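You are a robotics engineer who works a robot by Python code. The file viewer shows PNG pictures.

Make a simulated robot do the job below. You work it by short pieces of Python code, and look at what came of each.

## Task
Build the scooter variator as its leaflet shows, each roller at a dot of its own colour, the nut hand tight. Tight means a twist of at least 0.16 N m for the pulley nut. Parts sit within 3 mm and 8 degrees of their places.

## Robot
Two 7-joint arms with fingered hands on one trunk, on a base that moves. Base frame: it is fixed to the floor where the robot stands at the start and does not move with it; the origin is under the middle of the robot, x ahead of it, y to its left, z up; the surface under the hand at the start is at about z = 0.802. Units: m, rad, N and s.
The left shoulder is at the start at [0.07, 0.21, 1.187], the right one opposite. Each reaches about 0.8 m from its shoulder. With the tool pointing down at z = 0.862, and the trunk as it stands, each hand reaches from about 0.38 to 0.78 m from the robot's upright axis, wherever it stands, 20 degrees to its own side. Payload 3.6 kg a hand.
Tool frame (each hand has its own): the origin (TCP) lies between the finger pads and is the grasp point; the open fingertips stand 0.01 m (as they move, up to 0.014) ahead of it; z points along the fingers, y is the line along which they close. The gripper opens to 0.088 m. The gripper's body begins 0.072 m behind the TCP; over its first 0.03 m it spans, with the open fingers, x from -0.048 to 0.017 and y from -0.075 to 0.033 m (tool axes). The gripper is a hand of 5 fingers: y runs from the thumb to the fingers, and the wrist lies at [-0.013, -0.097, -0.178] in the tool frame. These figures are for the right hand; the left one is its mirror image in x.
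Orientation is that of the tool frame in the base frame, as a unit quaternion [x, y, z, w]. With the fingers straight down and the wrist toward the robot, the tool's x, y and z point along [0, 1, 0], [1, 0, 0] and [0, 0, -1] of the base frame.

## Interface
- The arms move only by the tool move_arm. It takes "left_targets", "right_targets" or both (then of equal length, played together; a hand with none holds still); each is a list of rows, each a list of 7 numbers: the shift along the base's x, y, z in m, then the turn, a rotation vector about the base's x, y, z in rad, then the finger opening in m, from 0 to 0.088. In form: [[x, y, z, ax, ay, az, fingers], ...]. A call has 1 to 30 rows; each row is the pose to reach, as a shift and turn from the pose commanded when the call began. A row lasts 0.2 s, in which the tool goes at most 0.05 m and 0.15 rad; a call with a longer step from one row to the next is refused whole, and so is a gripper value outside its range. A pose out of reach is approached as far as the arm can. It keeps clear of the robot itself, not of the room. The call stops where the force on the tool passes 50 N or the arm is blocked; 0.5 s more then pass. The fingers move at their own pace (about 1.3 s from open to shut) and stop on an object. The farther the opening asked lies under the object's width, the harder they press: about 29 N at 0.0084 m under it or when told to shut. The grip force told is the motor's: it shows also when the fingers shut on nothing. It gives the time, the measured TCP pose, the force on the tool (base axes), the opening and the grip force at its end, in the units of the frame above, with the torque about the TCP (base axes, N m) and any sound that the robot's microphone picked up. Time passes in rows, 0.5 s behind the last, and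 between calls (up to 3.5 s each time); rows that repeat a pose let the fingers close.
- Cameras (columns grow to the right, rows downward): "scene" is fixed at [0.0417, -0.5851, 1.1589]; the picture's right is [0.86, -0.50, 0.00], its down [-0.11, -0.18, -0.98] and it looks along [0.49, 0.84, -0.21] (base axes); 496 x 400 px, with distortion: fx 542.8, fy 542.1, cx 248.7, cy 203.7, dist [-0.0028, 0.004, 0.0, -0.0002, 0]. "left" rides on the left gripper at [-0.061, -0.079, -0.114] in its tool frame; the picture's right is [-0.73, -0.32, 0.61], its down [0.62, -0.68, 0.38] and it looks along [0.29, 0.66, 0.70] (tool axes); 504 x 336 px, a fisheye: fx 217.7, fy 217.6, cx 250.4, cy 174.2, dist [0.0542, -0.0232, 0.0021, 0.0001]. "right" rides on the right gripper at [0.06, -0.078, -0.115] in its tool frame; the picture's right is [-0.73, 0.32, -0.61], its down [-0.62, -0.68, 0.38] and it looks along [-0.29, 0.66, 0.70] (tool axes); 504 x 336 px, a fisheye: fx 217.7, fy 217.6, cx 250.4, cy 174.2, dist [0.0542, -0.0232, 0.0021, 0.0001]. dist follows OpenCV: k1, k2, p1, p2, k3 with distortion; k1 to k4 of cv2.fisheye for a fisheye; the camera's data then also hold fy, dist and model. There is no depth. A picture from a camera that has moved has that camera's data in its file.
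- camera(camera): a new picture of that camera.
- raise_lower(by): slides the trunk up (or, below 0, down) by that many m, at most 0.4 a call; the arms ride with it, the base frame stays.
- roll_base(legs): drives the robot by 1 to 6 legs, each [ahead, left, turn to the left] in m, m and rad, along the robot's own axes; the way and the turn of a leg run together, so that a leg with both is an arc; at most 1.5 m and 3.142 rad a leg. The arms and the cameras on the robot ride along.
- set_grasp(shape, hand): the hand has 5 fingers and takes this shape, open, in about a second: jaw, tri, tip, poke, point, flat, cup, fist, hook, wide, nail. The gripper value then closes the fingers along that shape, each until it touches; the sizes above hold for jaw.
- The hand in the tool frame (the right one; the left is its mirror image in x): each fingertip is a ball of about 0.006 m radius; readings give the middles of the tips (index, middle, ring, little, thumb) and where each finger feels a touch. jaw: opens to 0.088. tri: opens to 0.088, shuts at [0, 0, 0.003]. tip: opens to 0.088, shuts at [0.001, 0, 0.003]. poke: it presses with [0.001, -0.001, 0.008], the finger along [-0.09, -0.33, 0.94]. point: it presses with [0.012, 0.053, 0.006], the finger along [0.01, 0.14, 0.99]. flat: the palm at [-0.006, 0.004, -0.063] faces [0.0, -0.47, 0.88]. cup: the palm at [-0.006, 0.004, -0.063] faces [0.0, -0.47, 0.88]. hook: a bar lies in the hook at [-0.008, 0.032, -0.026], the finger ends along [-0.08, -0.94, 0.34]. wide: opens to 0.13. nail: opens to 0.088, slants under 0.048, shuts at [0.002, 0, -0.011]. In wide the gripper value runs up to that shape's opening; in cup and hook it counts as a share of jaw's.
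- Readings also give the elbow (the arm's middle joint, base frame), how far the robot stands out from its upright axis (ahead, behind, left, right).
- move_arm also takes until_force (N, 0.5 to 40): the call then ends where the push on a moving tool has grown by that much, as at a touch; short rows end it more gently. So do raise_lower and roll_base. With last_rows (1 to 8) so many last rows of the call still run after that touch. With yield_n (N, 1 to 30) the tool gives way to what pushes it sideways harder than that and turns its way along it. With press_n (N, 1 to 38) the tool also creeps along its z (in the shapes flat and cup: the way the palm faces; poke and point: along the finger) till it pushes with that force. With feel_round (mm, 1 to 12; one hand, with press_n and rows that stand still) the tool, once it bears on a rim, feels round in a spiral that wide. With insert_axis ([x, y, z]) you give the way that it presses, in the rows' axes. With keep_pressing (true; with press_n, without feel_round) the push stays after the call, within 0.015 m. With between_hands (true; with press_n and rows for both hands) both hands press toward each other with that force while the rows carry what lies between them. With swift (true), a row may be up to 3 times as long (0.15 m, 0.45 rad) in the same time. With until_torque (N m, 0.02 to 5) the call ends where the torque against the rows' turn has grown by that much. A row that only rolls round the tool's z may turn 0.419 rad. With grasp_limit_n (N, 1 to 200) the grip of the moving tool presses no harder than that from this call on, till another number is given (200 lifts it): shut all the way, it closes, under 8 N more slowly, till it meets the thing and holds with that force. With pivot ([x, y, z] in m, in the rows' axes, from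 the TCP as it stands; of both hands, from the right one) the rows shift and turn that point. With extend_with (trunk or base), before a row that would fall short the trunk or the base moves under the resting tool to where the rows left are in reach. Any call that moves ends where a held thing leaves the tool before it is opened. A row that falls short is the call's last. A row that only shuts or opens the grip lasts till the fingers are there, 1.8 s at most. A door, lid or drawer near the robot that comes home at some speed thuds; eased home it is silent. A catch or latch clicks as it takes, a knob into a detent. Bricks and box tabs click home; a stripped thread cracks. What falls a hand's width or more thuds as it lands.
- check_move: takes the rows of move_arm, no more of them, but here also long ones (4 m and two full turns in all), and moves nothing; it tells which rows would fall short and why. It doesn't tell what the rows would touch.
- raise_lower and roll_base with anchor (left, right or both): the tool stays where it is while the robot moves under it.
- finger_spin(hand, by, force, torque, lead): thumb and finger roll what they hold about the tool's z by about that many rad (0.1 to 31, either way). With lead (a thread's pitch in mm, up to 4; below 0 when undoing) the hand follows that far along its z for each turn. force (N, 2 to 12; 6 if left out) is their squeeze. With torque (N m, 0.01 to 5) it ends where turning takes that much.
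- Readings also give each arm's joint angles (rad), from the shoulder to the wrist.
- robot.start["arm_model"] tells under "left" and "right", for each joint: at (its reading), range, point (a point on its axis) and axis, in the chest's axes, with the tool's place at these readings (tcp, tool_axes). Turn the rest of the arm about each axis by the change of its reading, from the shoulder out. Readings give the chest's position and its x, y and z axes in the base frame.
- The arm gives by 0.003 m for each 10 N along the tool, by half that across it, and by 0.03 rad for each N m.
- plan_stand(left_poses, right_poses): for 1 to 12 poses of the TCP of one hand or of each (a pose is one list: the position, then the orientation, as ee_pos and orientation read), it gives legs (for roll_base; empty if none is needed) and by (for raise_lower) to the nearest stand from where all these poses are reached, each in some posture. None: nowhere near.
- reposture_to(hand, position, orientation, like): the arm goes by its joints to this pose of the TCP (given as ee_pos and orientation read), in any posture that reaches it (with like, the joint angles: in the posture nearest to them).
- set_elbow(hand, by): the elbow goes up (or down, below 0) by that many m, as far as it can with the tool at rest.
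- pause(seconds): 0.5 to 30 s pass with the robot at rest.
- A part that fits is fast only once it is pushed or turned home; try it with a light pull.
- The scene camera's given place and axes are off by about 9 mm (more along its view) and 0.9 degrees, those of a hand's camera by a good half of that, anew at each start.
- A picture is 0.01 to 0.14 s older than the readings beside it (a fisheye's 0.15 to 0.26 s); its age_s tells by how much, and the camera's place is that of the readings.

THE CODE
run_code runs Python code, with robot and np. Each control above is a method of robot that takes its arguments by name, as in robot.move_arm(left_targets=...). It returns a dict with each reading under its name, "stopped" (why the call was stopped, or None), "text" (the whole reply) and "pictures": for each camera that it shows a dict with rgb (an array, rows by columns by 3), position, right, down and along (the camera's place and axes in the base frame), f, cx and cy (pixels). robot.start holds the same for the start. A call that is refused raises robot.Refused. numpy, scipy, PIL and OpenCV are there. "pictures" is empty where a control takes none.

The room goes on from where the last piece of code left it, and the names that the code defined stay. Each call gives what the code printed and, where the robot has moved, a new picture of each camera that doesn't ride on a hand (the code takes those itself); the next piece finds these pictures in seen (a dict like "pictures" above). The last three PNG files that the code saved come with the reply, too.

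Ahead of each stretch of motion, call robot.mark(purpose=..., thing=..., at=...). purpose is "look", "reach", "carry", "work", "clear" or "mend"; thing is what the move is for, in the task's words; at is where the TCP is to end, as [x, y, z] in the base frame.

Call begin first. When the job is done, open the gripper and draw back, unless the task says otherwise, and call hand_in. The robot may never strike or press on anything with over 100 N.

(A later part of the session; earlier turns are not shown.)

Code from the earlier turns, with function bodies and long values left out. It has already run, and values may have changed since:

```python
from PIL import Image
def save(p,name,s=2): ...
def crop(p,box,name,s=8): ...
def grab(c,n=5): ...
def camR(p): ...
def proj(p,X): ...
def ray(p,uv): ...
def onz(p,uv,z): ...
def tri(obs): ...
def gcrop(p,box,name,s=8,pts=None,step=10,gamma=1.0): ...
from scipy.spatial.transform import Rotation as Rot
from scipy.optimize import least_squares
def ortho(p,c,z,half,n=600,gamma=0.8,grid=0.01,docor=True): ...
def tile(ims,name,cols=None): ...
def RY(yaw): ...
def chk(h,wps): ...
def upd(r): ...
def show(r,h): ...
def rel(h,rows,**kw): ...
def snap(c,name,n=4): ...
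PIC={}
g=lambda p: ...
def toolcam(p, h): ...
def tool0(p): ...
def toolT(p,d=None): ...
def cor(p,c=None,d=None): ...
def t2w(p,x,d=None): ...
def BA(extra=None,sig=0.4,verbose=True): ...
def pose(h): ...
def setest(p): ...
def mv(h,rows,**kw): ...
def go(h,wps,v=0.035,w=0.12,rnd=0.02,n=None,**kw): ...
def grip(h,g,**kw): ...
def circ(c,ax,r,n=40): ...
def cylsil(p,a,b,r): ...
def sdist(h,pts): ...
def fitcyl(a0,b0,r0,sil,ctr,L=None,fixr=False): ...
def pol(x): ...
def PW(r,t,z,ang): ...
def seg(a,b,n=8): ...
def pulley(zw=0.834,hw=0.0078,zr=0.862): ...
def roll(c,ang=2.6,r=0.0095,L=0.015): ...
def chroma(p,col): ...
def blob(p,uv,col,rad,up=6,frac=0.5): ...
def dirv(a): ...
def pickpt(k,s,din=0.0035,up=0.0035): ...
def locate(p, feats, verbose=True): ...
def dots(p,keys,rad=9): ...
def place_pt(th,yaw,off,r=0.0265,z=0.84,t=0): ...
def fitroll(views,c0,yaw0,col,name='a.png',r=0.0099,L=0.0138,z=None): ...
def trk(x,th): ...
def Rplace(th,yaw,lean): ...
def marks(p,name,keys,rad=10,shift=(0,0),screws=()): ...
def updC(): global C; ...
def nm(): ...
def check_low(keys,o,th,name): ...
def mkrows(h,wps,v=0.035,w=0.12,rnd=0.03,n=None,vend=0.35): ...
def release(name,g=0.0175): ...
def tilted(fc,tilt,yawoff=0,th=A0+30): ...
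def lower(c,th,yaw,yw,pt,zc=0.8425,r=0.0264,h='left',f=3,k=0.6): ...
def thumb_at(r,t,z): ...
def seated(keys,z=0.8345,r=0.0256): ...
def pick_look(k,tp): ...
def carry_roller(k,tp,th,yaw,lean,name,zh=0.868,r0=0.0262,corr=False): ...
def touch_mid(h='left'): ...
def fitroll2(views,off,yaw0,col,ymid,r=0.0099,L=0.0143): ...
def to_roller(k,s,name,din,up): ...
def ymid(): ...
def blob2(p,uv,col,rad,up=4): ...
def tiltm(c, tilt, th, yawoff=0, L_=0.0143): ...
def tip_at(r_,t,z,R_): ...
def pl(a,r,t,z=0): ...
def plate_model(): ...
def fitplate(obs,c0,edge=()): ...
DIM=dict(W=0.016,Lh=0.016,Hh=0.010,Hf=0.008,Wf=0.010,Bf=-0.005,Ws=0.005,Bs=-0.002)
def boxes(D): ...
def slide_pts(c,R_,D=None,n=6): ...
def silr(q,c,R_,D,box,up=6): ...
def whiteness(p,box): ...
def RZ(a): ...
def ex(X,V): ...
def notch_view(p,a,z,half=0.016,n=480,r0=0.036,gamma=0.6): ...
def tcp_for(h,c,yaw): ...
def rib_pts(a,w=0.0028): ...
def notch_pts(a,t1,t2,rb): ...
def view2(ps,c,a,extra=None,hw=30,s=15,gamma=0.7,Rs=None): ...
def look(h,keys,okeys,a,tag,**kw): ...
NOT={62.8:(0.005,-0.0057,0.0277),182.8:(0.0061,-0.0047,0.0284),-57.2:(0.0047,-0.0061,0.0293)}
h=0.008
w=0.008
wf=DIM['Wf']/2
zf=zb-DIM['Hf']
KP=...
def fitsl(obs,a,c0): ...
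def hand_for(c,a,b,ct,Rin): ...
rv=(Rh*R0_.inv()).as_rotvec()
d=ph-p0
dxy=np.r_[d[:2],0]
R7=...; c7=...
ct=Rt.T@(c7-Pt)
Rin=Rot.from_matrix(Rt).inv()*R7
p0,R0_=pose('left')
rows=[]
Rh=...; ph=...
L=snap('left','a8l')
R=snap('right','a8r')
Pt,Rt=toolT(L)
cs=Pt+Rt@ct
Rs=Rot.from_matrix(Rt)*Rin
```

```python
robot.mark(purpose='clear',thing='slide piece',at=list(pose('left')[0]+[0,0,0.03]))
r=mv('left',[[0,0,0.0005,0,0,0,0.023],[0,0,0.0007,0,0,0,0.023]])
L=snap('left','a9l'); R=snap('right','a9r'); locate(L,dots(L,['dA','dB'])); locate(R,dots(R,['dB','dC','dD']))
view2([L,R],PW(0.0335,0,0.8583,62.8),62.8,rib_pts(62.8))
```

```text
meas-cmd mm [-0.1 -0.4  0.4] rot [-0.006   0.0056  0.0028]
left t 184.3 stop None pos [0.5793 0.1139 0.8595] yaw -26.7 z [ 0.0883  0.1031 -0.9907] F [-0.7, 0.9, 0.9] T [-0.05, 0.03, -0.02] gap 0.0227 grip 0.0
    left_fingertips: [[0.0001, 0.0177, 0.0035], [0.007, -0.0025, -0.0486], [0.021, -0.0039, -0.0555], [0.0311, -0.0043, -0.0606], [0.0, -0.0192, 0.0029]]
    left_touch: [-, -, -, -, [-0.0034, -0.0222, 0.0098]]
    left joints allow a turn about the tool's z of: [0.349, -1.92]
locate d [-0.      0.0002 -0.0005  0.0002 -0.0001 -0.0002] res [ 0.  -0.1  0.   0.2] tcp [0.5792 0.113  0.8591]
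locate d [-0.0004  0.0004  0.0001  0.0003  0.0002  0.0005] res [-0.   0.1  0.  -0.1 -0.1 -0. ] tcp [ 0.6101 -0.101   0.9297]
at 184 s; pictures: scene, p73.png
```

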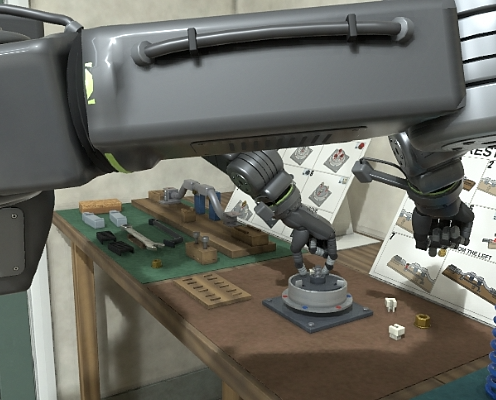

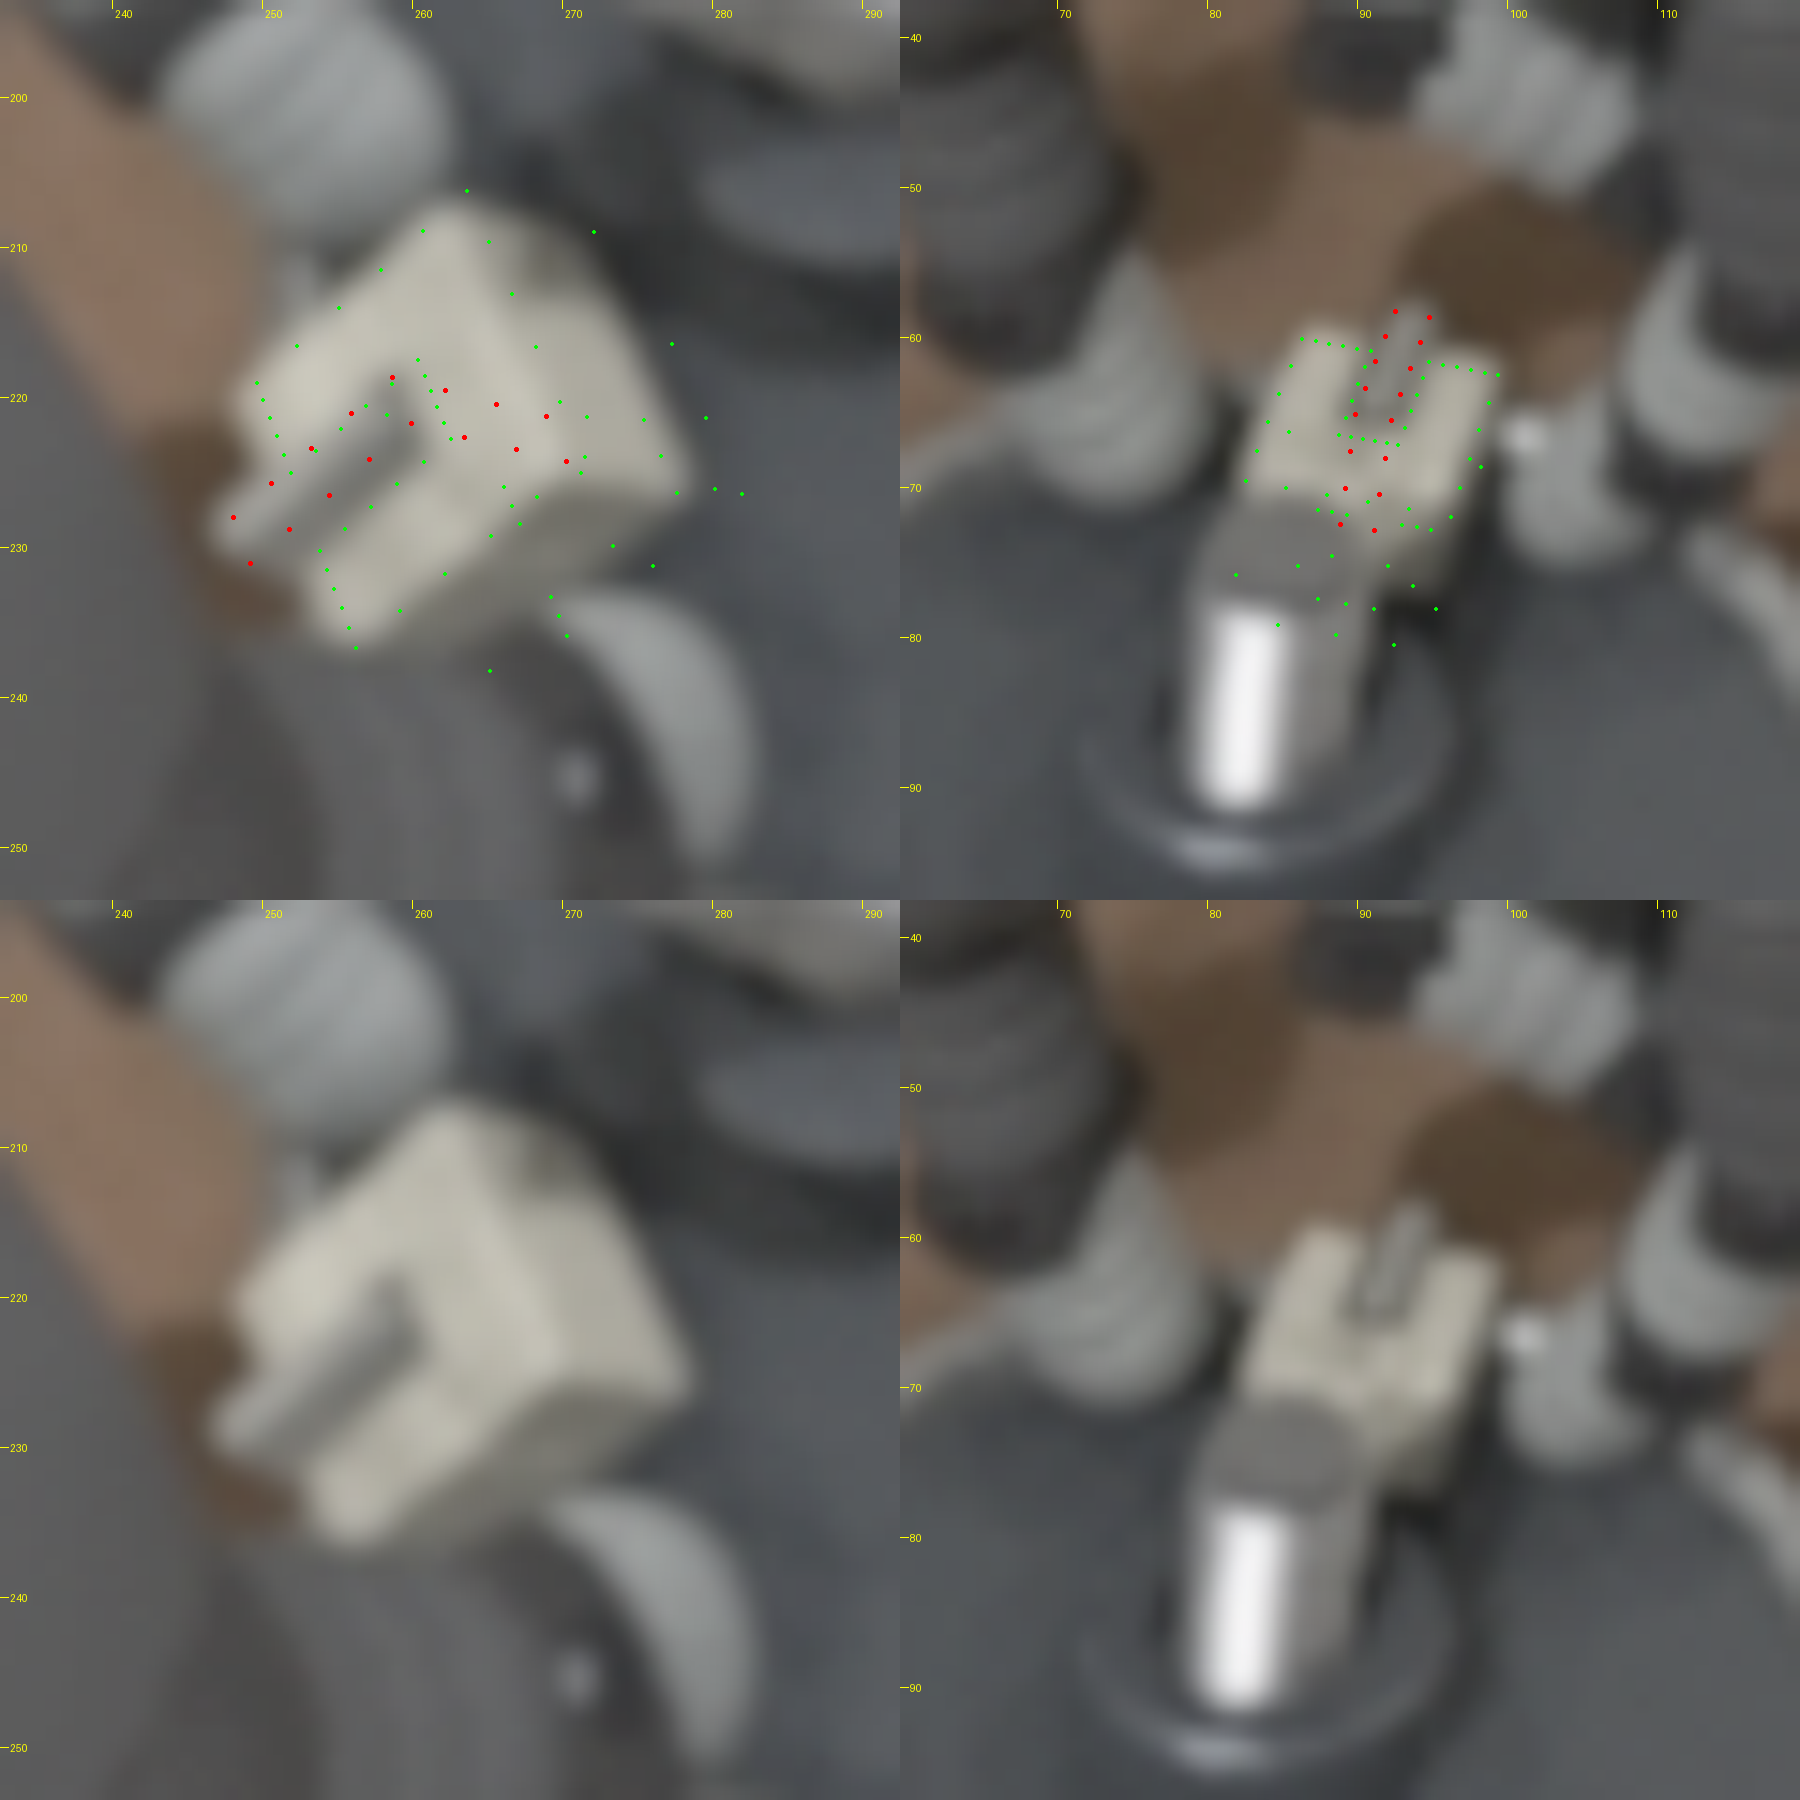

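```python
S=cor(PIC['S_a0'])
def onplane(q,uv,z):
    s=least_squares(lambda x:proj(q,[x[0],x[1],z])[0]-np.array(uv),[0.6,0.1]); return np.r_[s.x,z]
for uv in [(320,251.5),(225,218),(372,272),(370,245)]: print(uv,onplane(S,uv,0.802))
print(chk('left',[((0.58,0.114,0.89),-27),((0.595,0.235,0.875),-35)]))
print(chk('right',[((0.66,-0.02,0.89),-15),((0.6722,0.0265,0.85),-32),((0.6722,0.0265,0.82),-32),((0.66,0.03,0.885),-10),((0.584,0.057,0.885),32.8),((0.584,0.057,0.858),32.8),((0.6065,-0.0545,0.86),6.5),((0.6065,-0.0545,0.82),6.5),((0.57,0.0,0.89),60),((0.533,0.083,0.885),92.8),((0.533,0.083,0.858),92.8)]))
```

```text
(320, 251.5) [0.7629 0.3347 0.802 ]
(225, 218) [0.7154 0.7011 0.802 ]
(372, 272) [0.773  0.1785 0.802 ]
(370, 245) [0.8959 0.3207 0.802 ]
every row is in reach
left fingertips at the last pose, as now bent (base frame): [[0.61, 0.224, 0.872], [0.598, 0.242, 0.925], [0.604, 0.254, 0.931], [0.61, 0.263, 0.936], [0.579, 0.245, 0.873]]
every row is in reach
right fingertips at the last pose, as now bent (base frame): [[0.518, 0.135, 0.858], [0.541, 0.078, 0.906], [0.554, 0.077, 0.911], [0.564, 0.077, 0.914], [0.517, 0.109, 0.881]]
at 184 s; pictures: scene
```

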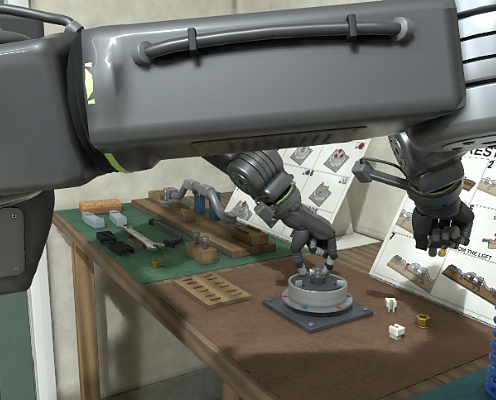

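```python
L=PIC['a9l']; R=PIC['a9r']; LsA=PIC['LsA']
locate(L,dots(L,['dA','dB']))
ims=[notch_view(p,a,0.8487) for a in (182.8,-57.2) for p in (L,R,LsA,PIC['RsA'])]
tile(ims,nm(),4)
gcrop(L,(225,110,435,320),nm(),7,gamma=0.7)
```

```text
locate d [-0.      0.0002 -0.0005  0.0002 -0.0001 -0.0002] res [ 0.  -0.1  0.   0.2] tcp [0.5792 0.113  0.8591]
at 184 s; pictures: p74.png, p75.png
```

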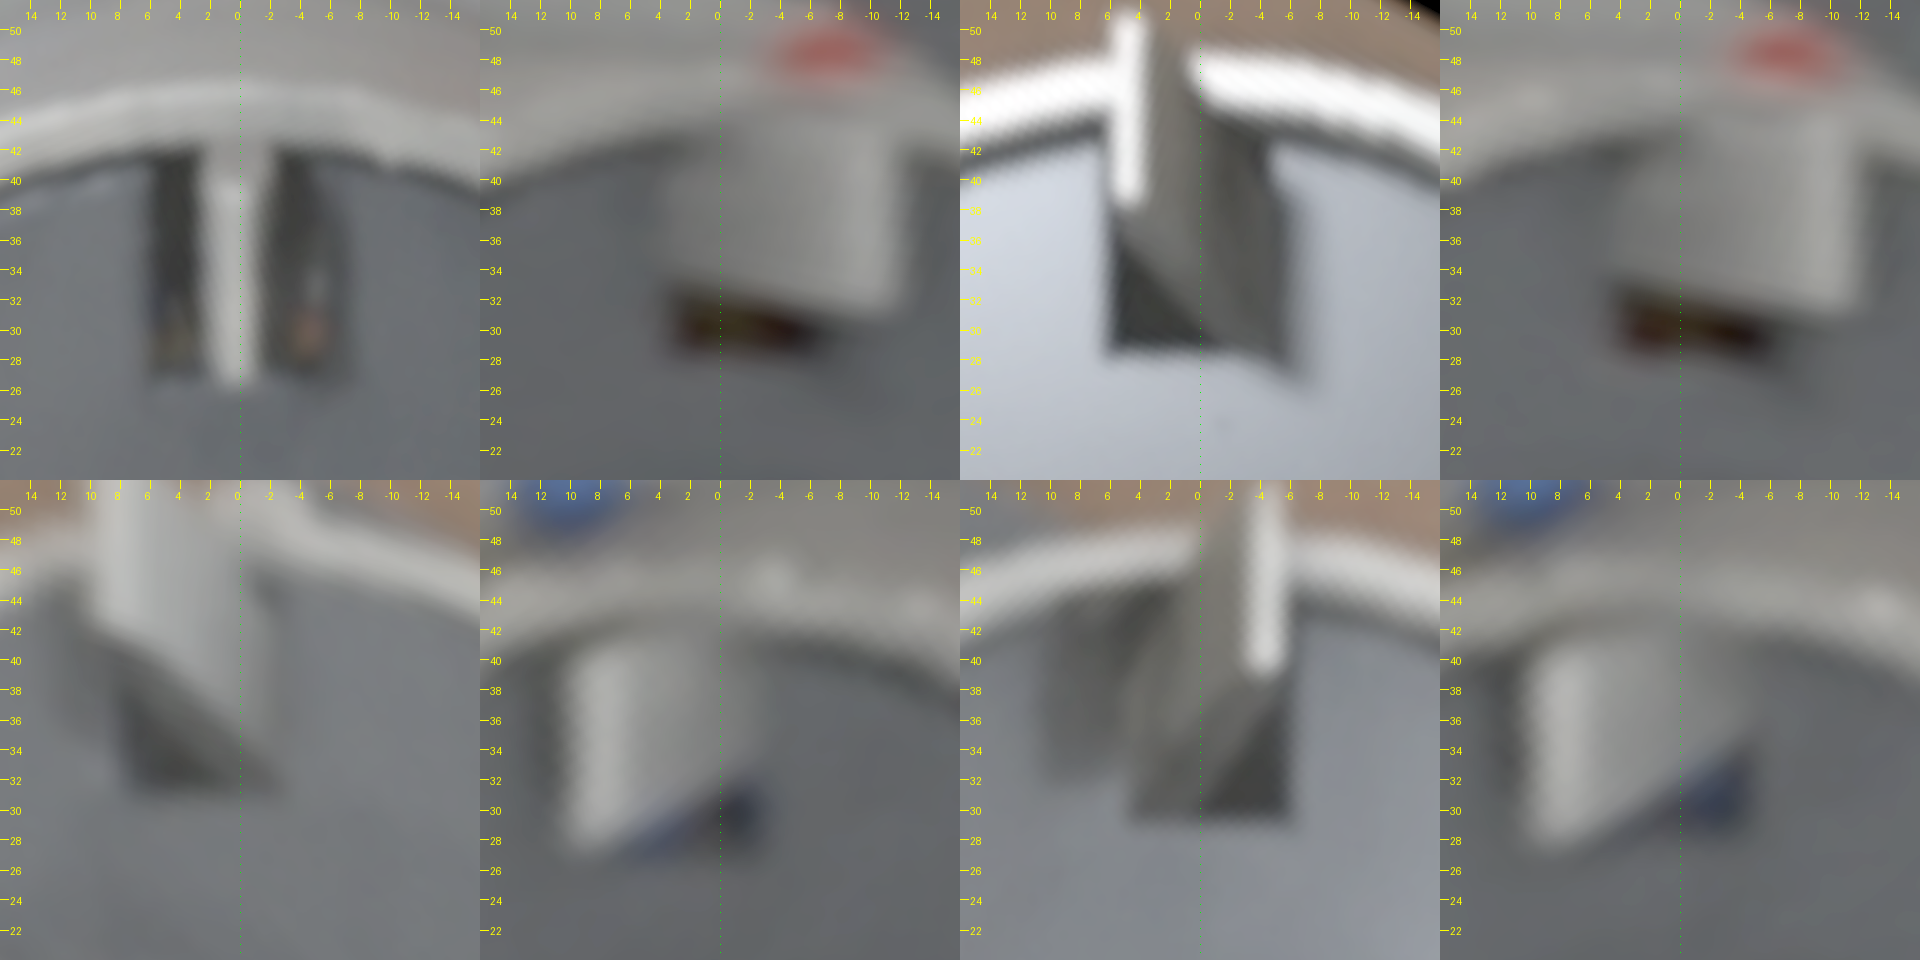

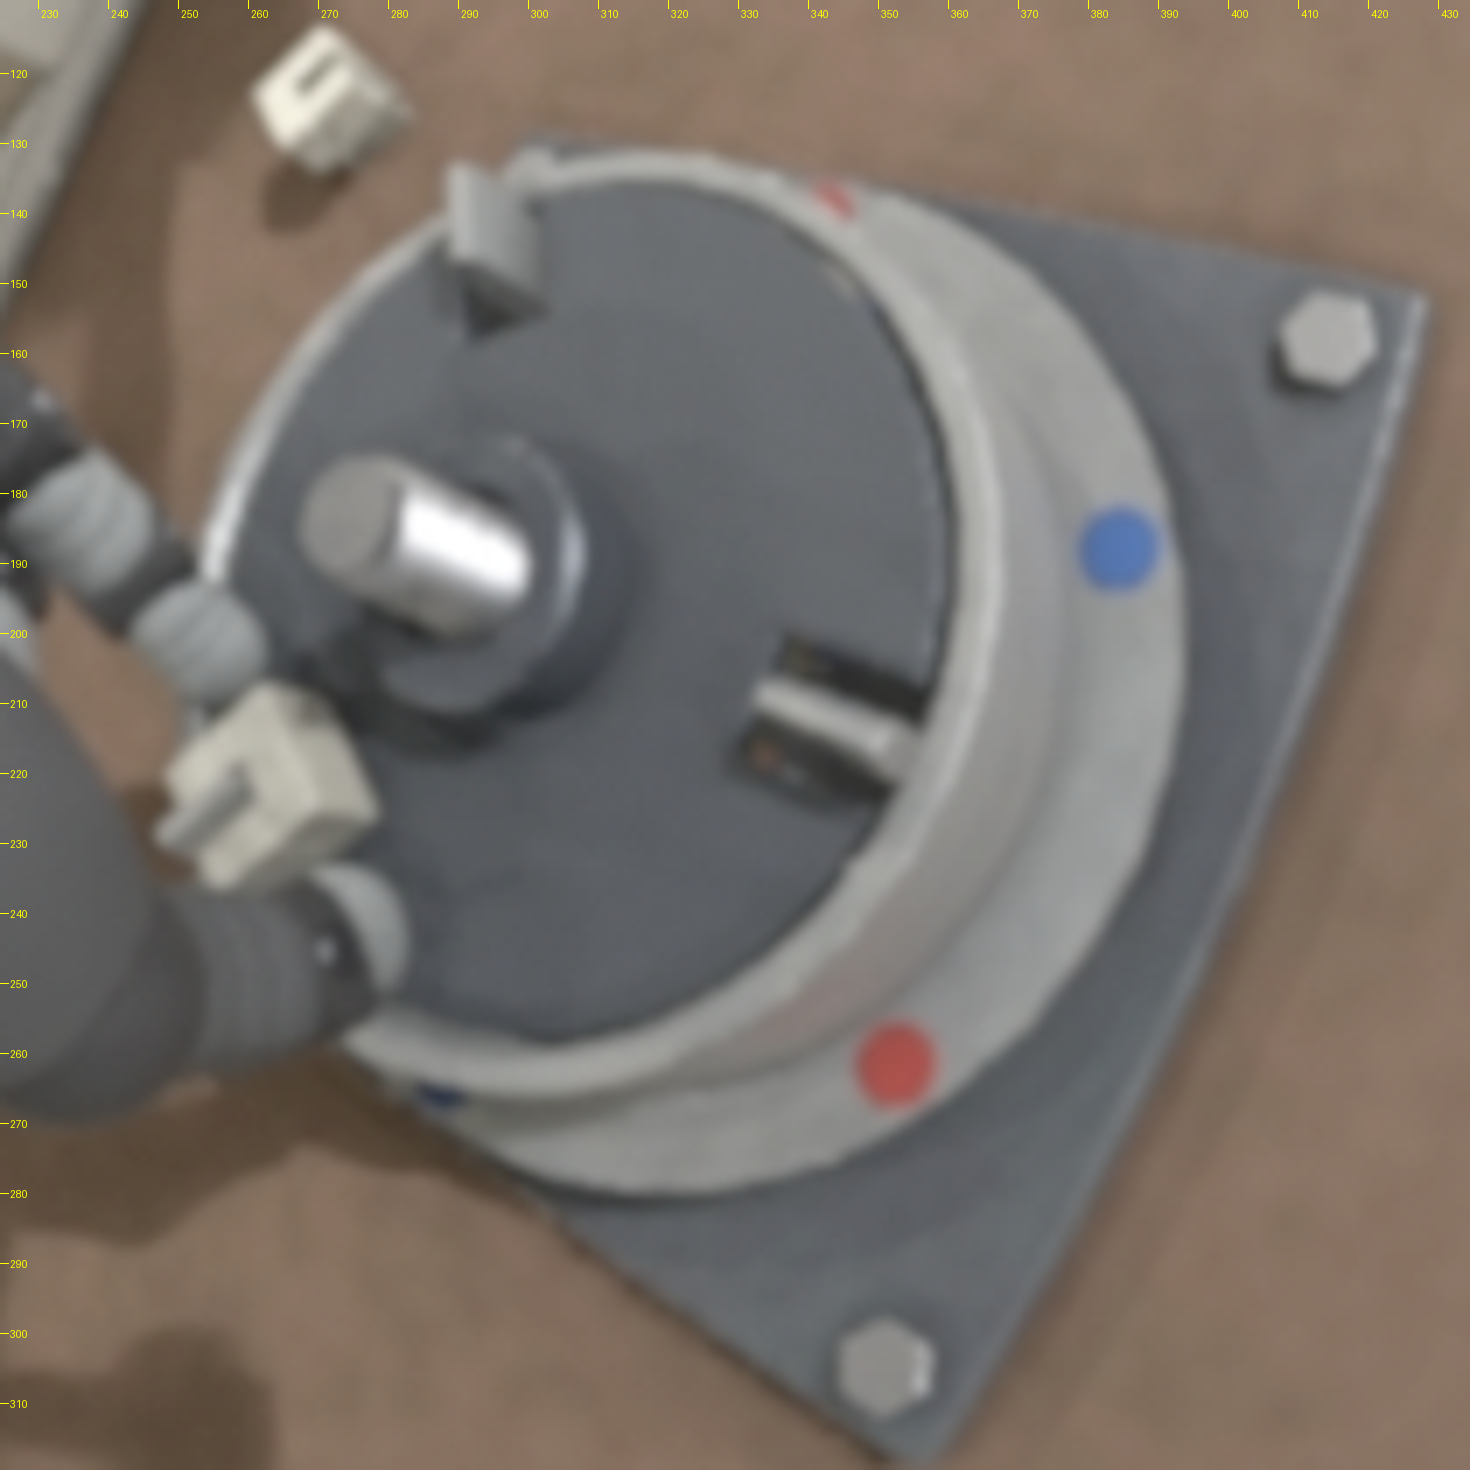

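```python
setest(L); p0,R0_=pose('left')
robot.mark(purpose='clear',thing='slide piece',at=[0.595,0.235,0.875])
r=go('left',[(p0+[0,0,0.008],None,0.023),(p0+[0.004,0.008,0.028],-30,0.026)],v=0.01)
L=snap('left','a10l'); R=snap('right','a10r'); locate(L,dots(L,['dA','dB'])); locate(R,dots(R,['dB','dC','dD']))
ims=[notch_view(p,a,0.8487) for a in (182.8,-57.2) for p in (L,R,LsA,PIC['RsA'])]
tile(ims,nm(),4)
tile([gcrop(L,(230,125,410,305),None,5,gamma=0.7),gcrop(R,(25,40,145,160),None,8,gamma=0.7)],nm())
```

```text
meas-cmd mm [0.5 0.8 1.2] rot [-0.0037  0.0025 -0.0017]
left t 185.9 stop None pos [0.5833 0.1212 0.8875] yaw -30.0 z [-0.0007 -0.0011 -1.    ] F [-0.3, -0.3, -0.4] T [0.0, 0.01, 0.04] gap 0.024 grip 0.1
    left_fingertips: [[-0.0001, 0.0192, 0.0039], [0.0073, -0.0042, -0.0398], [0.021, -0.006, -0.0472], [0.0299, -0.0069, -0.0517], [0.0, -0.0192, 0.0029]]
    left joints allow a turn about the tool's z of: [0.175, -2.094]
locate d [ 0.     -0.0005 -0.0004 -0.     -0.0002  0.0001] res [ 0.1 -0.3 -0.   0.2] tcp [0.5834 0.1208 0.8878]
locate d [-0.0005  0.0006  0.0001  0.0004  0.0003  0.0005] res [-0.   0.1  0.  -0.1 -0.2 -0. ] tcp [ 0.61   -0.1009  0.9298]
at 186 s; pictures: scene, p76.png, p77.png
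```

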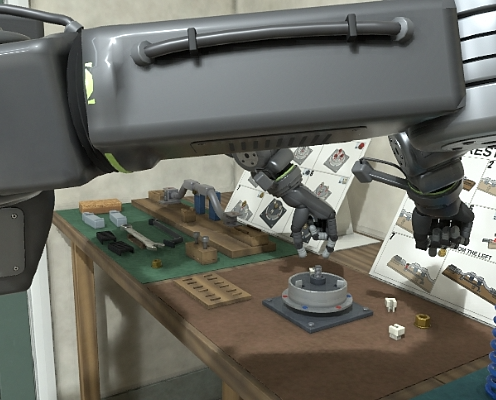

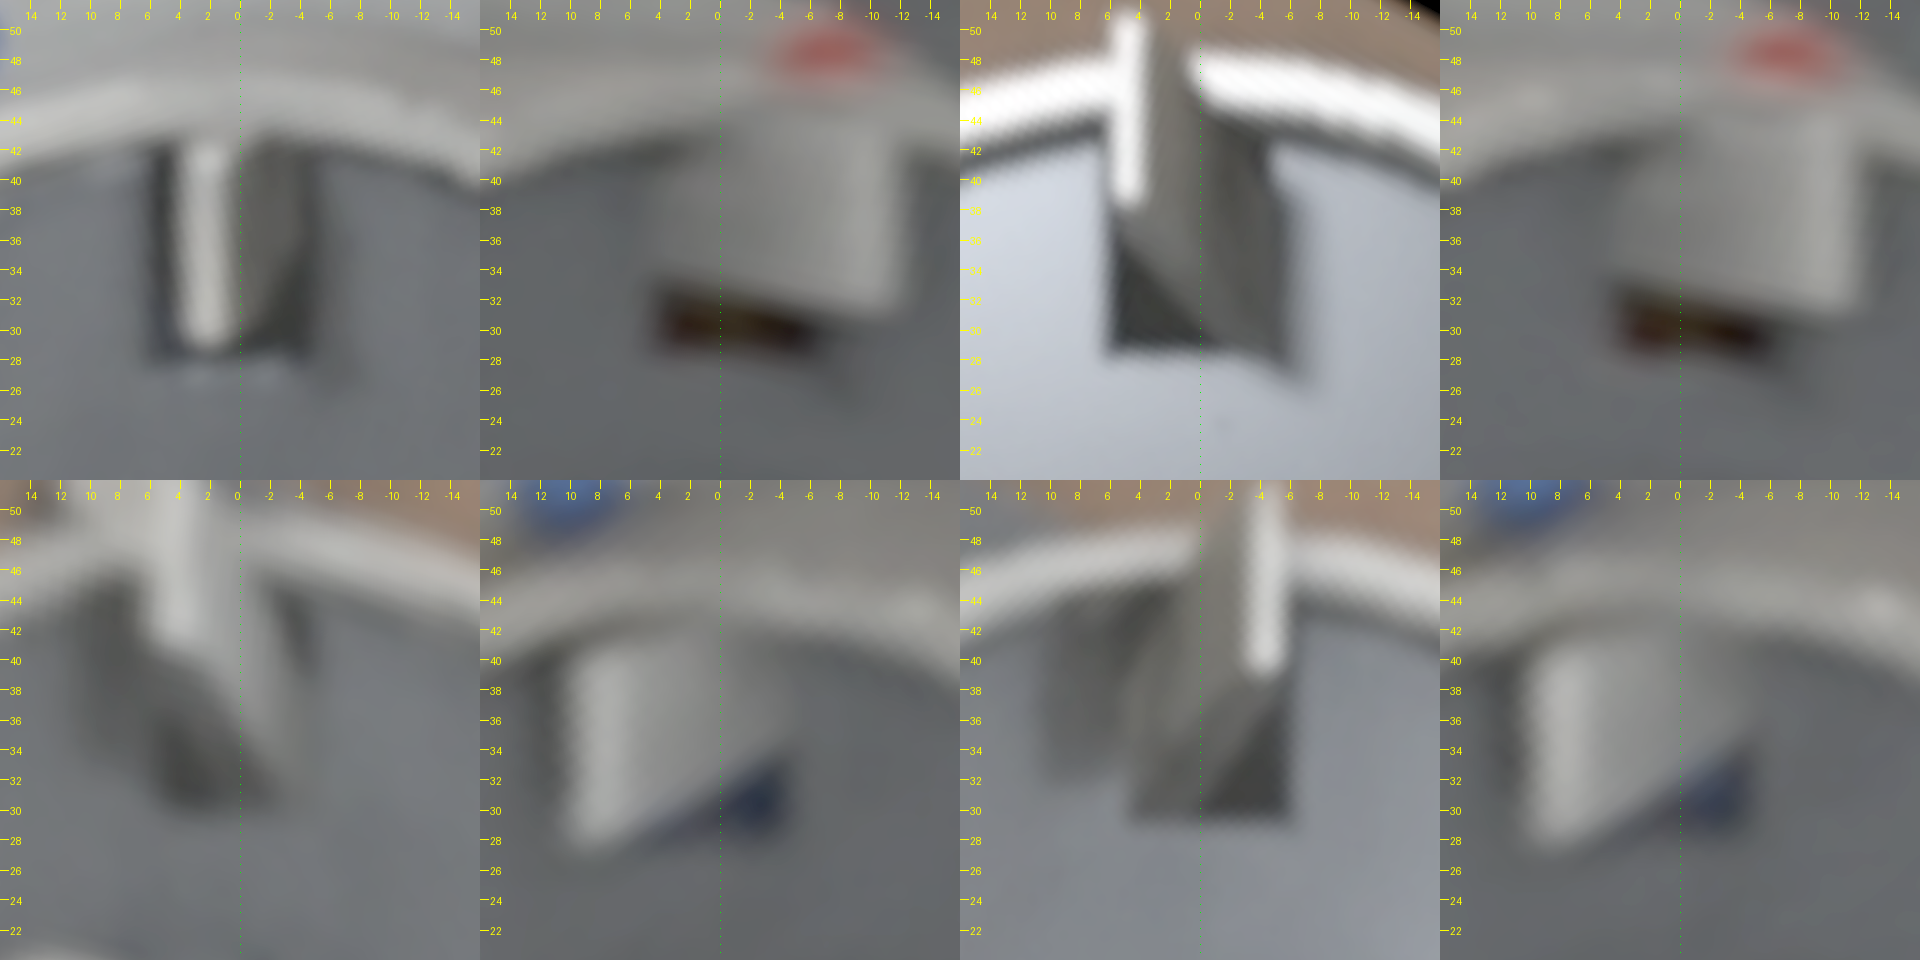

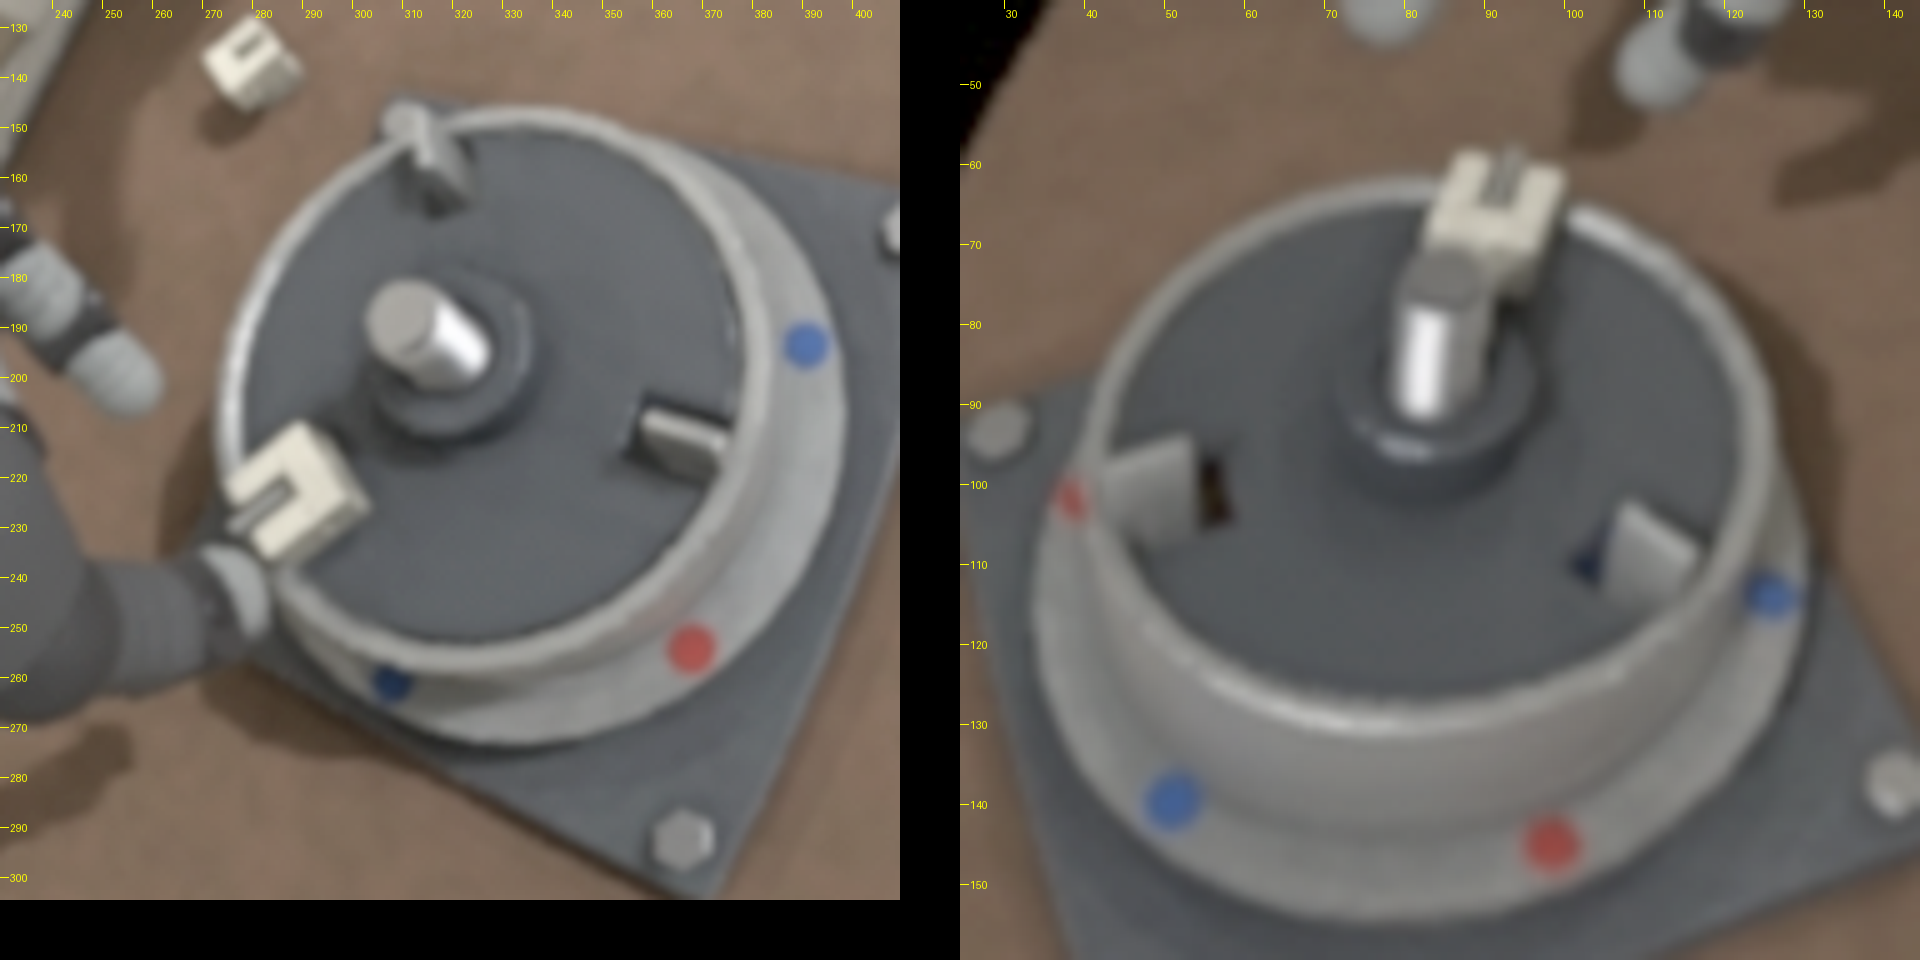

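```python
setest(L); setest(R)
r=go('left',[((0.595,0.235,0.878),-35,0.04)],v=0.03)
tipT=np.array([0.0119,0.0519,0.0001])
def tcp_tip(tp,yaw): return np.array(tp)-RY(yaw).apply(tipT)
tp=PW(0.0245,0,0.8568,-105); print(tcp_tip(tp,25))
print(chk('right',[(tcp_tip(tp+[0,0,0.03],25),25),(tcp_tip(tp,25),25)]))
robot.mark(purpose='reach',thing='ramp plate',at=list(tcp_tip(tp,25)))
r=go('right',[(tcp_tip(PW(0.034,0,0.893,-90),25),25,0.0),(tcp_tip(tp+[0,0,0.012],25),25,0.0)],v=0.03)
L=snap('left','n0l'); R=snap('right','n0r')
tile([Image.fromarray(p['rgb']).resize((1000,667),Image.BICUBIC) for p in (L,R)],nm())
```

```text
meas-cmd mm [-2.2  0.   0.3] rot [-0.0018  0.0035  0.0022]
left t 187.7 stop None pos [0.5943 0.235  0.8781] yaw -35.0 z [-0.0011 -0.0006 -1.    ] F [-0.1, 0.3, 0.2] T [0.04, 0.0, -0.01] gap 0.0376 grip 0.1
    left_fingertips: [[-0.0012, 0.0253, 0.0039], [0.0073, -0.0042, -0.0398], [0.021, -0.006, -0.0472], [0.0299, -0.0069, -0.0517], [-0.0001, -0.0258, 0.0031]]
    left joints allow a turn about the tool's z of: [1.222, 0.0]
[0.5175 0.0283 0.8569]
every row is in reach
right fingertips at the last pose, as now bent (base frame): [[0.56, 0.062, 0.857], [0.516, 0.019, 0.905], [0.519, 0.007, 0.91], [0.524, -0.003, 0.913], [0.535, 0.054, 0.88]]
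   meas-cmd mm [-0.   1.4  0.5] rot [-0.0055 -0.0012 -0.0044]
right t 190.4 stop None pos [0.5175 0.0287 0.869 ] yaw 24.9 z [ 0.0004 -0.0017 -1.    ] F [-0.9, 0.1, -0.6] T [-0.02, 0.02, 0.02] gap 0.0805 grip 0.1
    right_fingertips: [[0.0119, 0.0519, 0.0001], [-0.0088, -0.0063, -0.048], [-0.0213, -0.0072, -0.0528], [-0.0319, -0.0084, -0.0561], [0.0148, 0.0264, -0.0236]]
    right joints allow a turn about the tool's z of: [1.745, -0.524]
at 190 s; pictures: scene, p78.png
```

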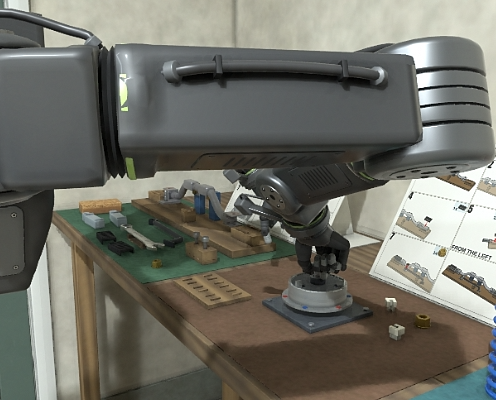

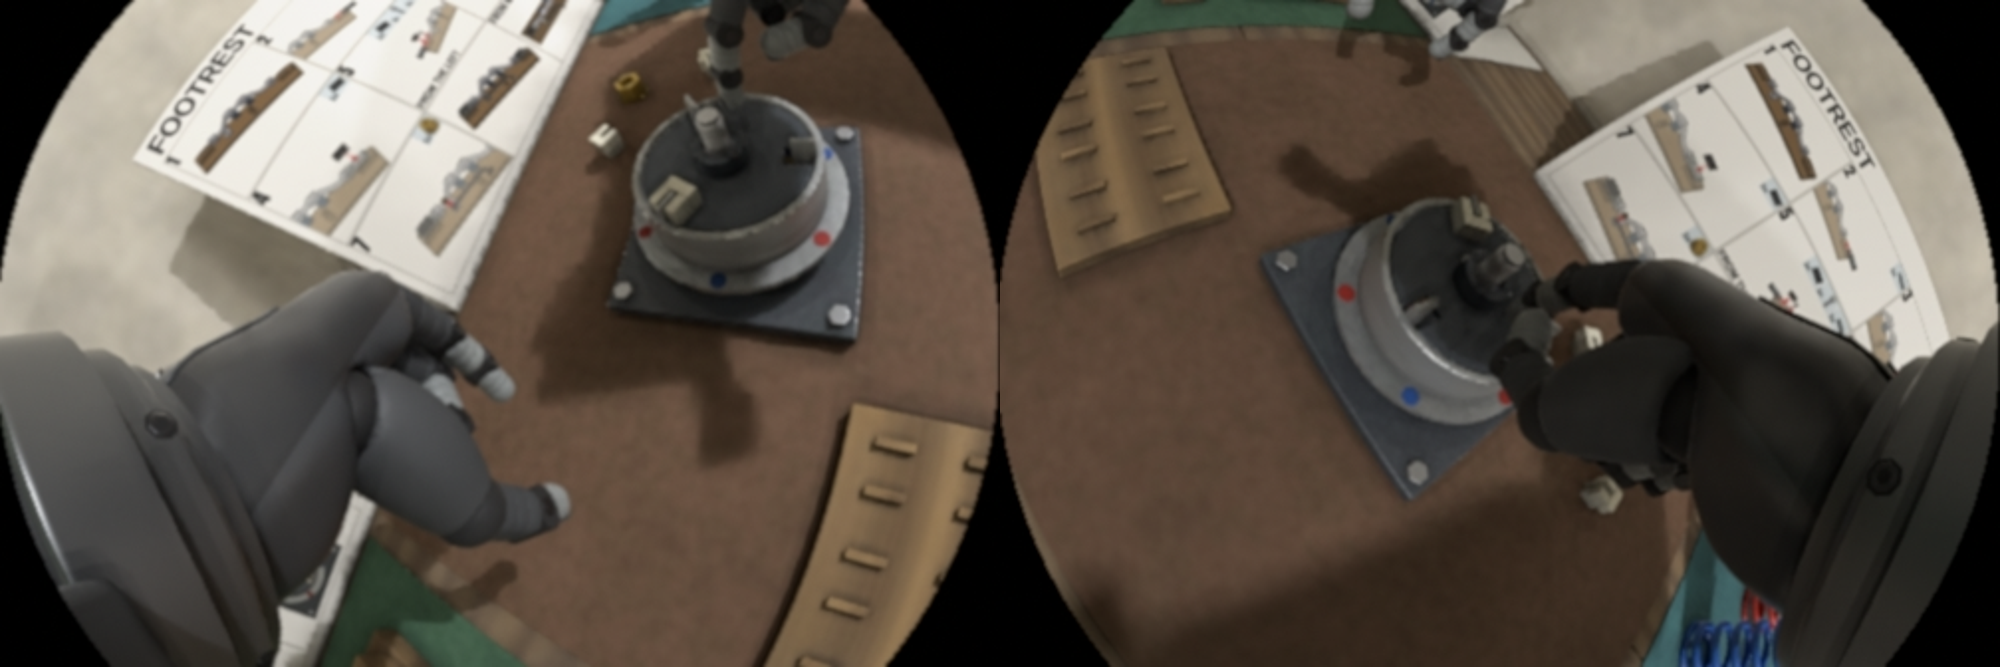

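```python
locate(L,dots(L,['dA','dF','dE'])); locate(R,dots(R,['dA','dB']))
setest(R); setest(L); print(trk(t2w(R,tipT),-105))
robot.mark(purpose='work',thing='ramp plate',at=list(tcp_tip(PW(0.018,0,0.8575,-105),25)))
r=go('right',[(tcp_tip(PW(0.0240,0,0.860,-105),25),25,0.0),(tcp_tip(PW(0.0225,0,0.8573,-105),25),25,0.0),(tcp_tip(PW(0.0172,0,0.8573,-105),25),25,0.0)],v=0.003,rnd=0.002,until_force=2)
L=snap('left','n1l'); R=snap('right','n1r'); locate(L,dots(L,['dA','dF','dE'])); locate(R,dots(R,['dA','dB']))
print(trk(t2w(R,tipT),-105))
tile([gcrop(PIC[k],(310,20,430,140),None,7,gamma=0.6) for k in ('n0l','n1l')]+[gcrop(PIC[k],(180,85,300,205),None,7,gamma=0.6) for k in ('n0r','n1r')],nm(),2)
```

```text
locate d [ 0.0006  0.0003  0.      0.0001 -0.0002  0.0006] res [-0.1 -0.   0.1  0.  -0.1  0.1] tcp [0.5938 0.2355 0.8785]
locate d [ 0.      0.0002 -0.0001 -0.     -0.      0.0001] res [-0.   0.1 -0.  -0.1] tcp [0.5169 0.0293 0.8694]
[ 23.8  -0.7 869.2]
right t 192.6 stop None pos [0.5206 0.0353 0.8571] yaw 25.2 z [ 0.0011  0.0017 -1.    ] F [-0.2, -0.8, 0.1] T [0.03, 0.02, -0.06] gap 0.0805 grip 0.0
    right_fingertips: [[0.011, 0.0508, 0.0012], [-0.0088, -0.0063, -0.048], [-0.0213, -0.0072, -0.0528], [-0.0319, -0.0084, -0.0561], [0.0148, 0.0264, -0.0236]]
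    right_touch: [[0.0147, 0.057, -0.002], -, -, -, -]
    right joints allow a turn about the tool's z of: [1.745, -0.524]
locate d [ 0.0007  0.0003 -0.0001  0.0002 -0.0002  0.0005] res [-0.1  0.   0.  -0.  -0.   0. ] tcp [0.5939 0.2353 0.8784]
locate d [ 0.0005 -0.0009  0.0001 -0.0002 -0.0001 -0.0001] res [ 0.   0.1  0.1 -0. ] tcp [0.521  0.0341 0.8573]
[ 17.9   1.7 857.3]
at 193 s; pictures: scene, p79.png
```

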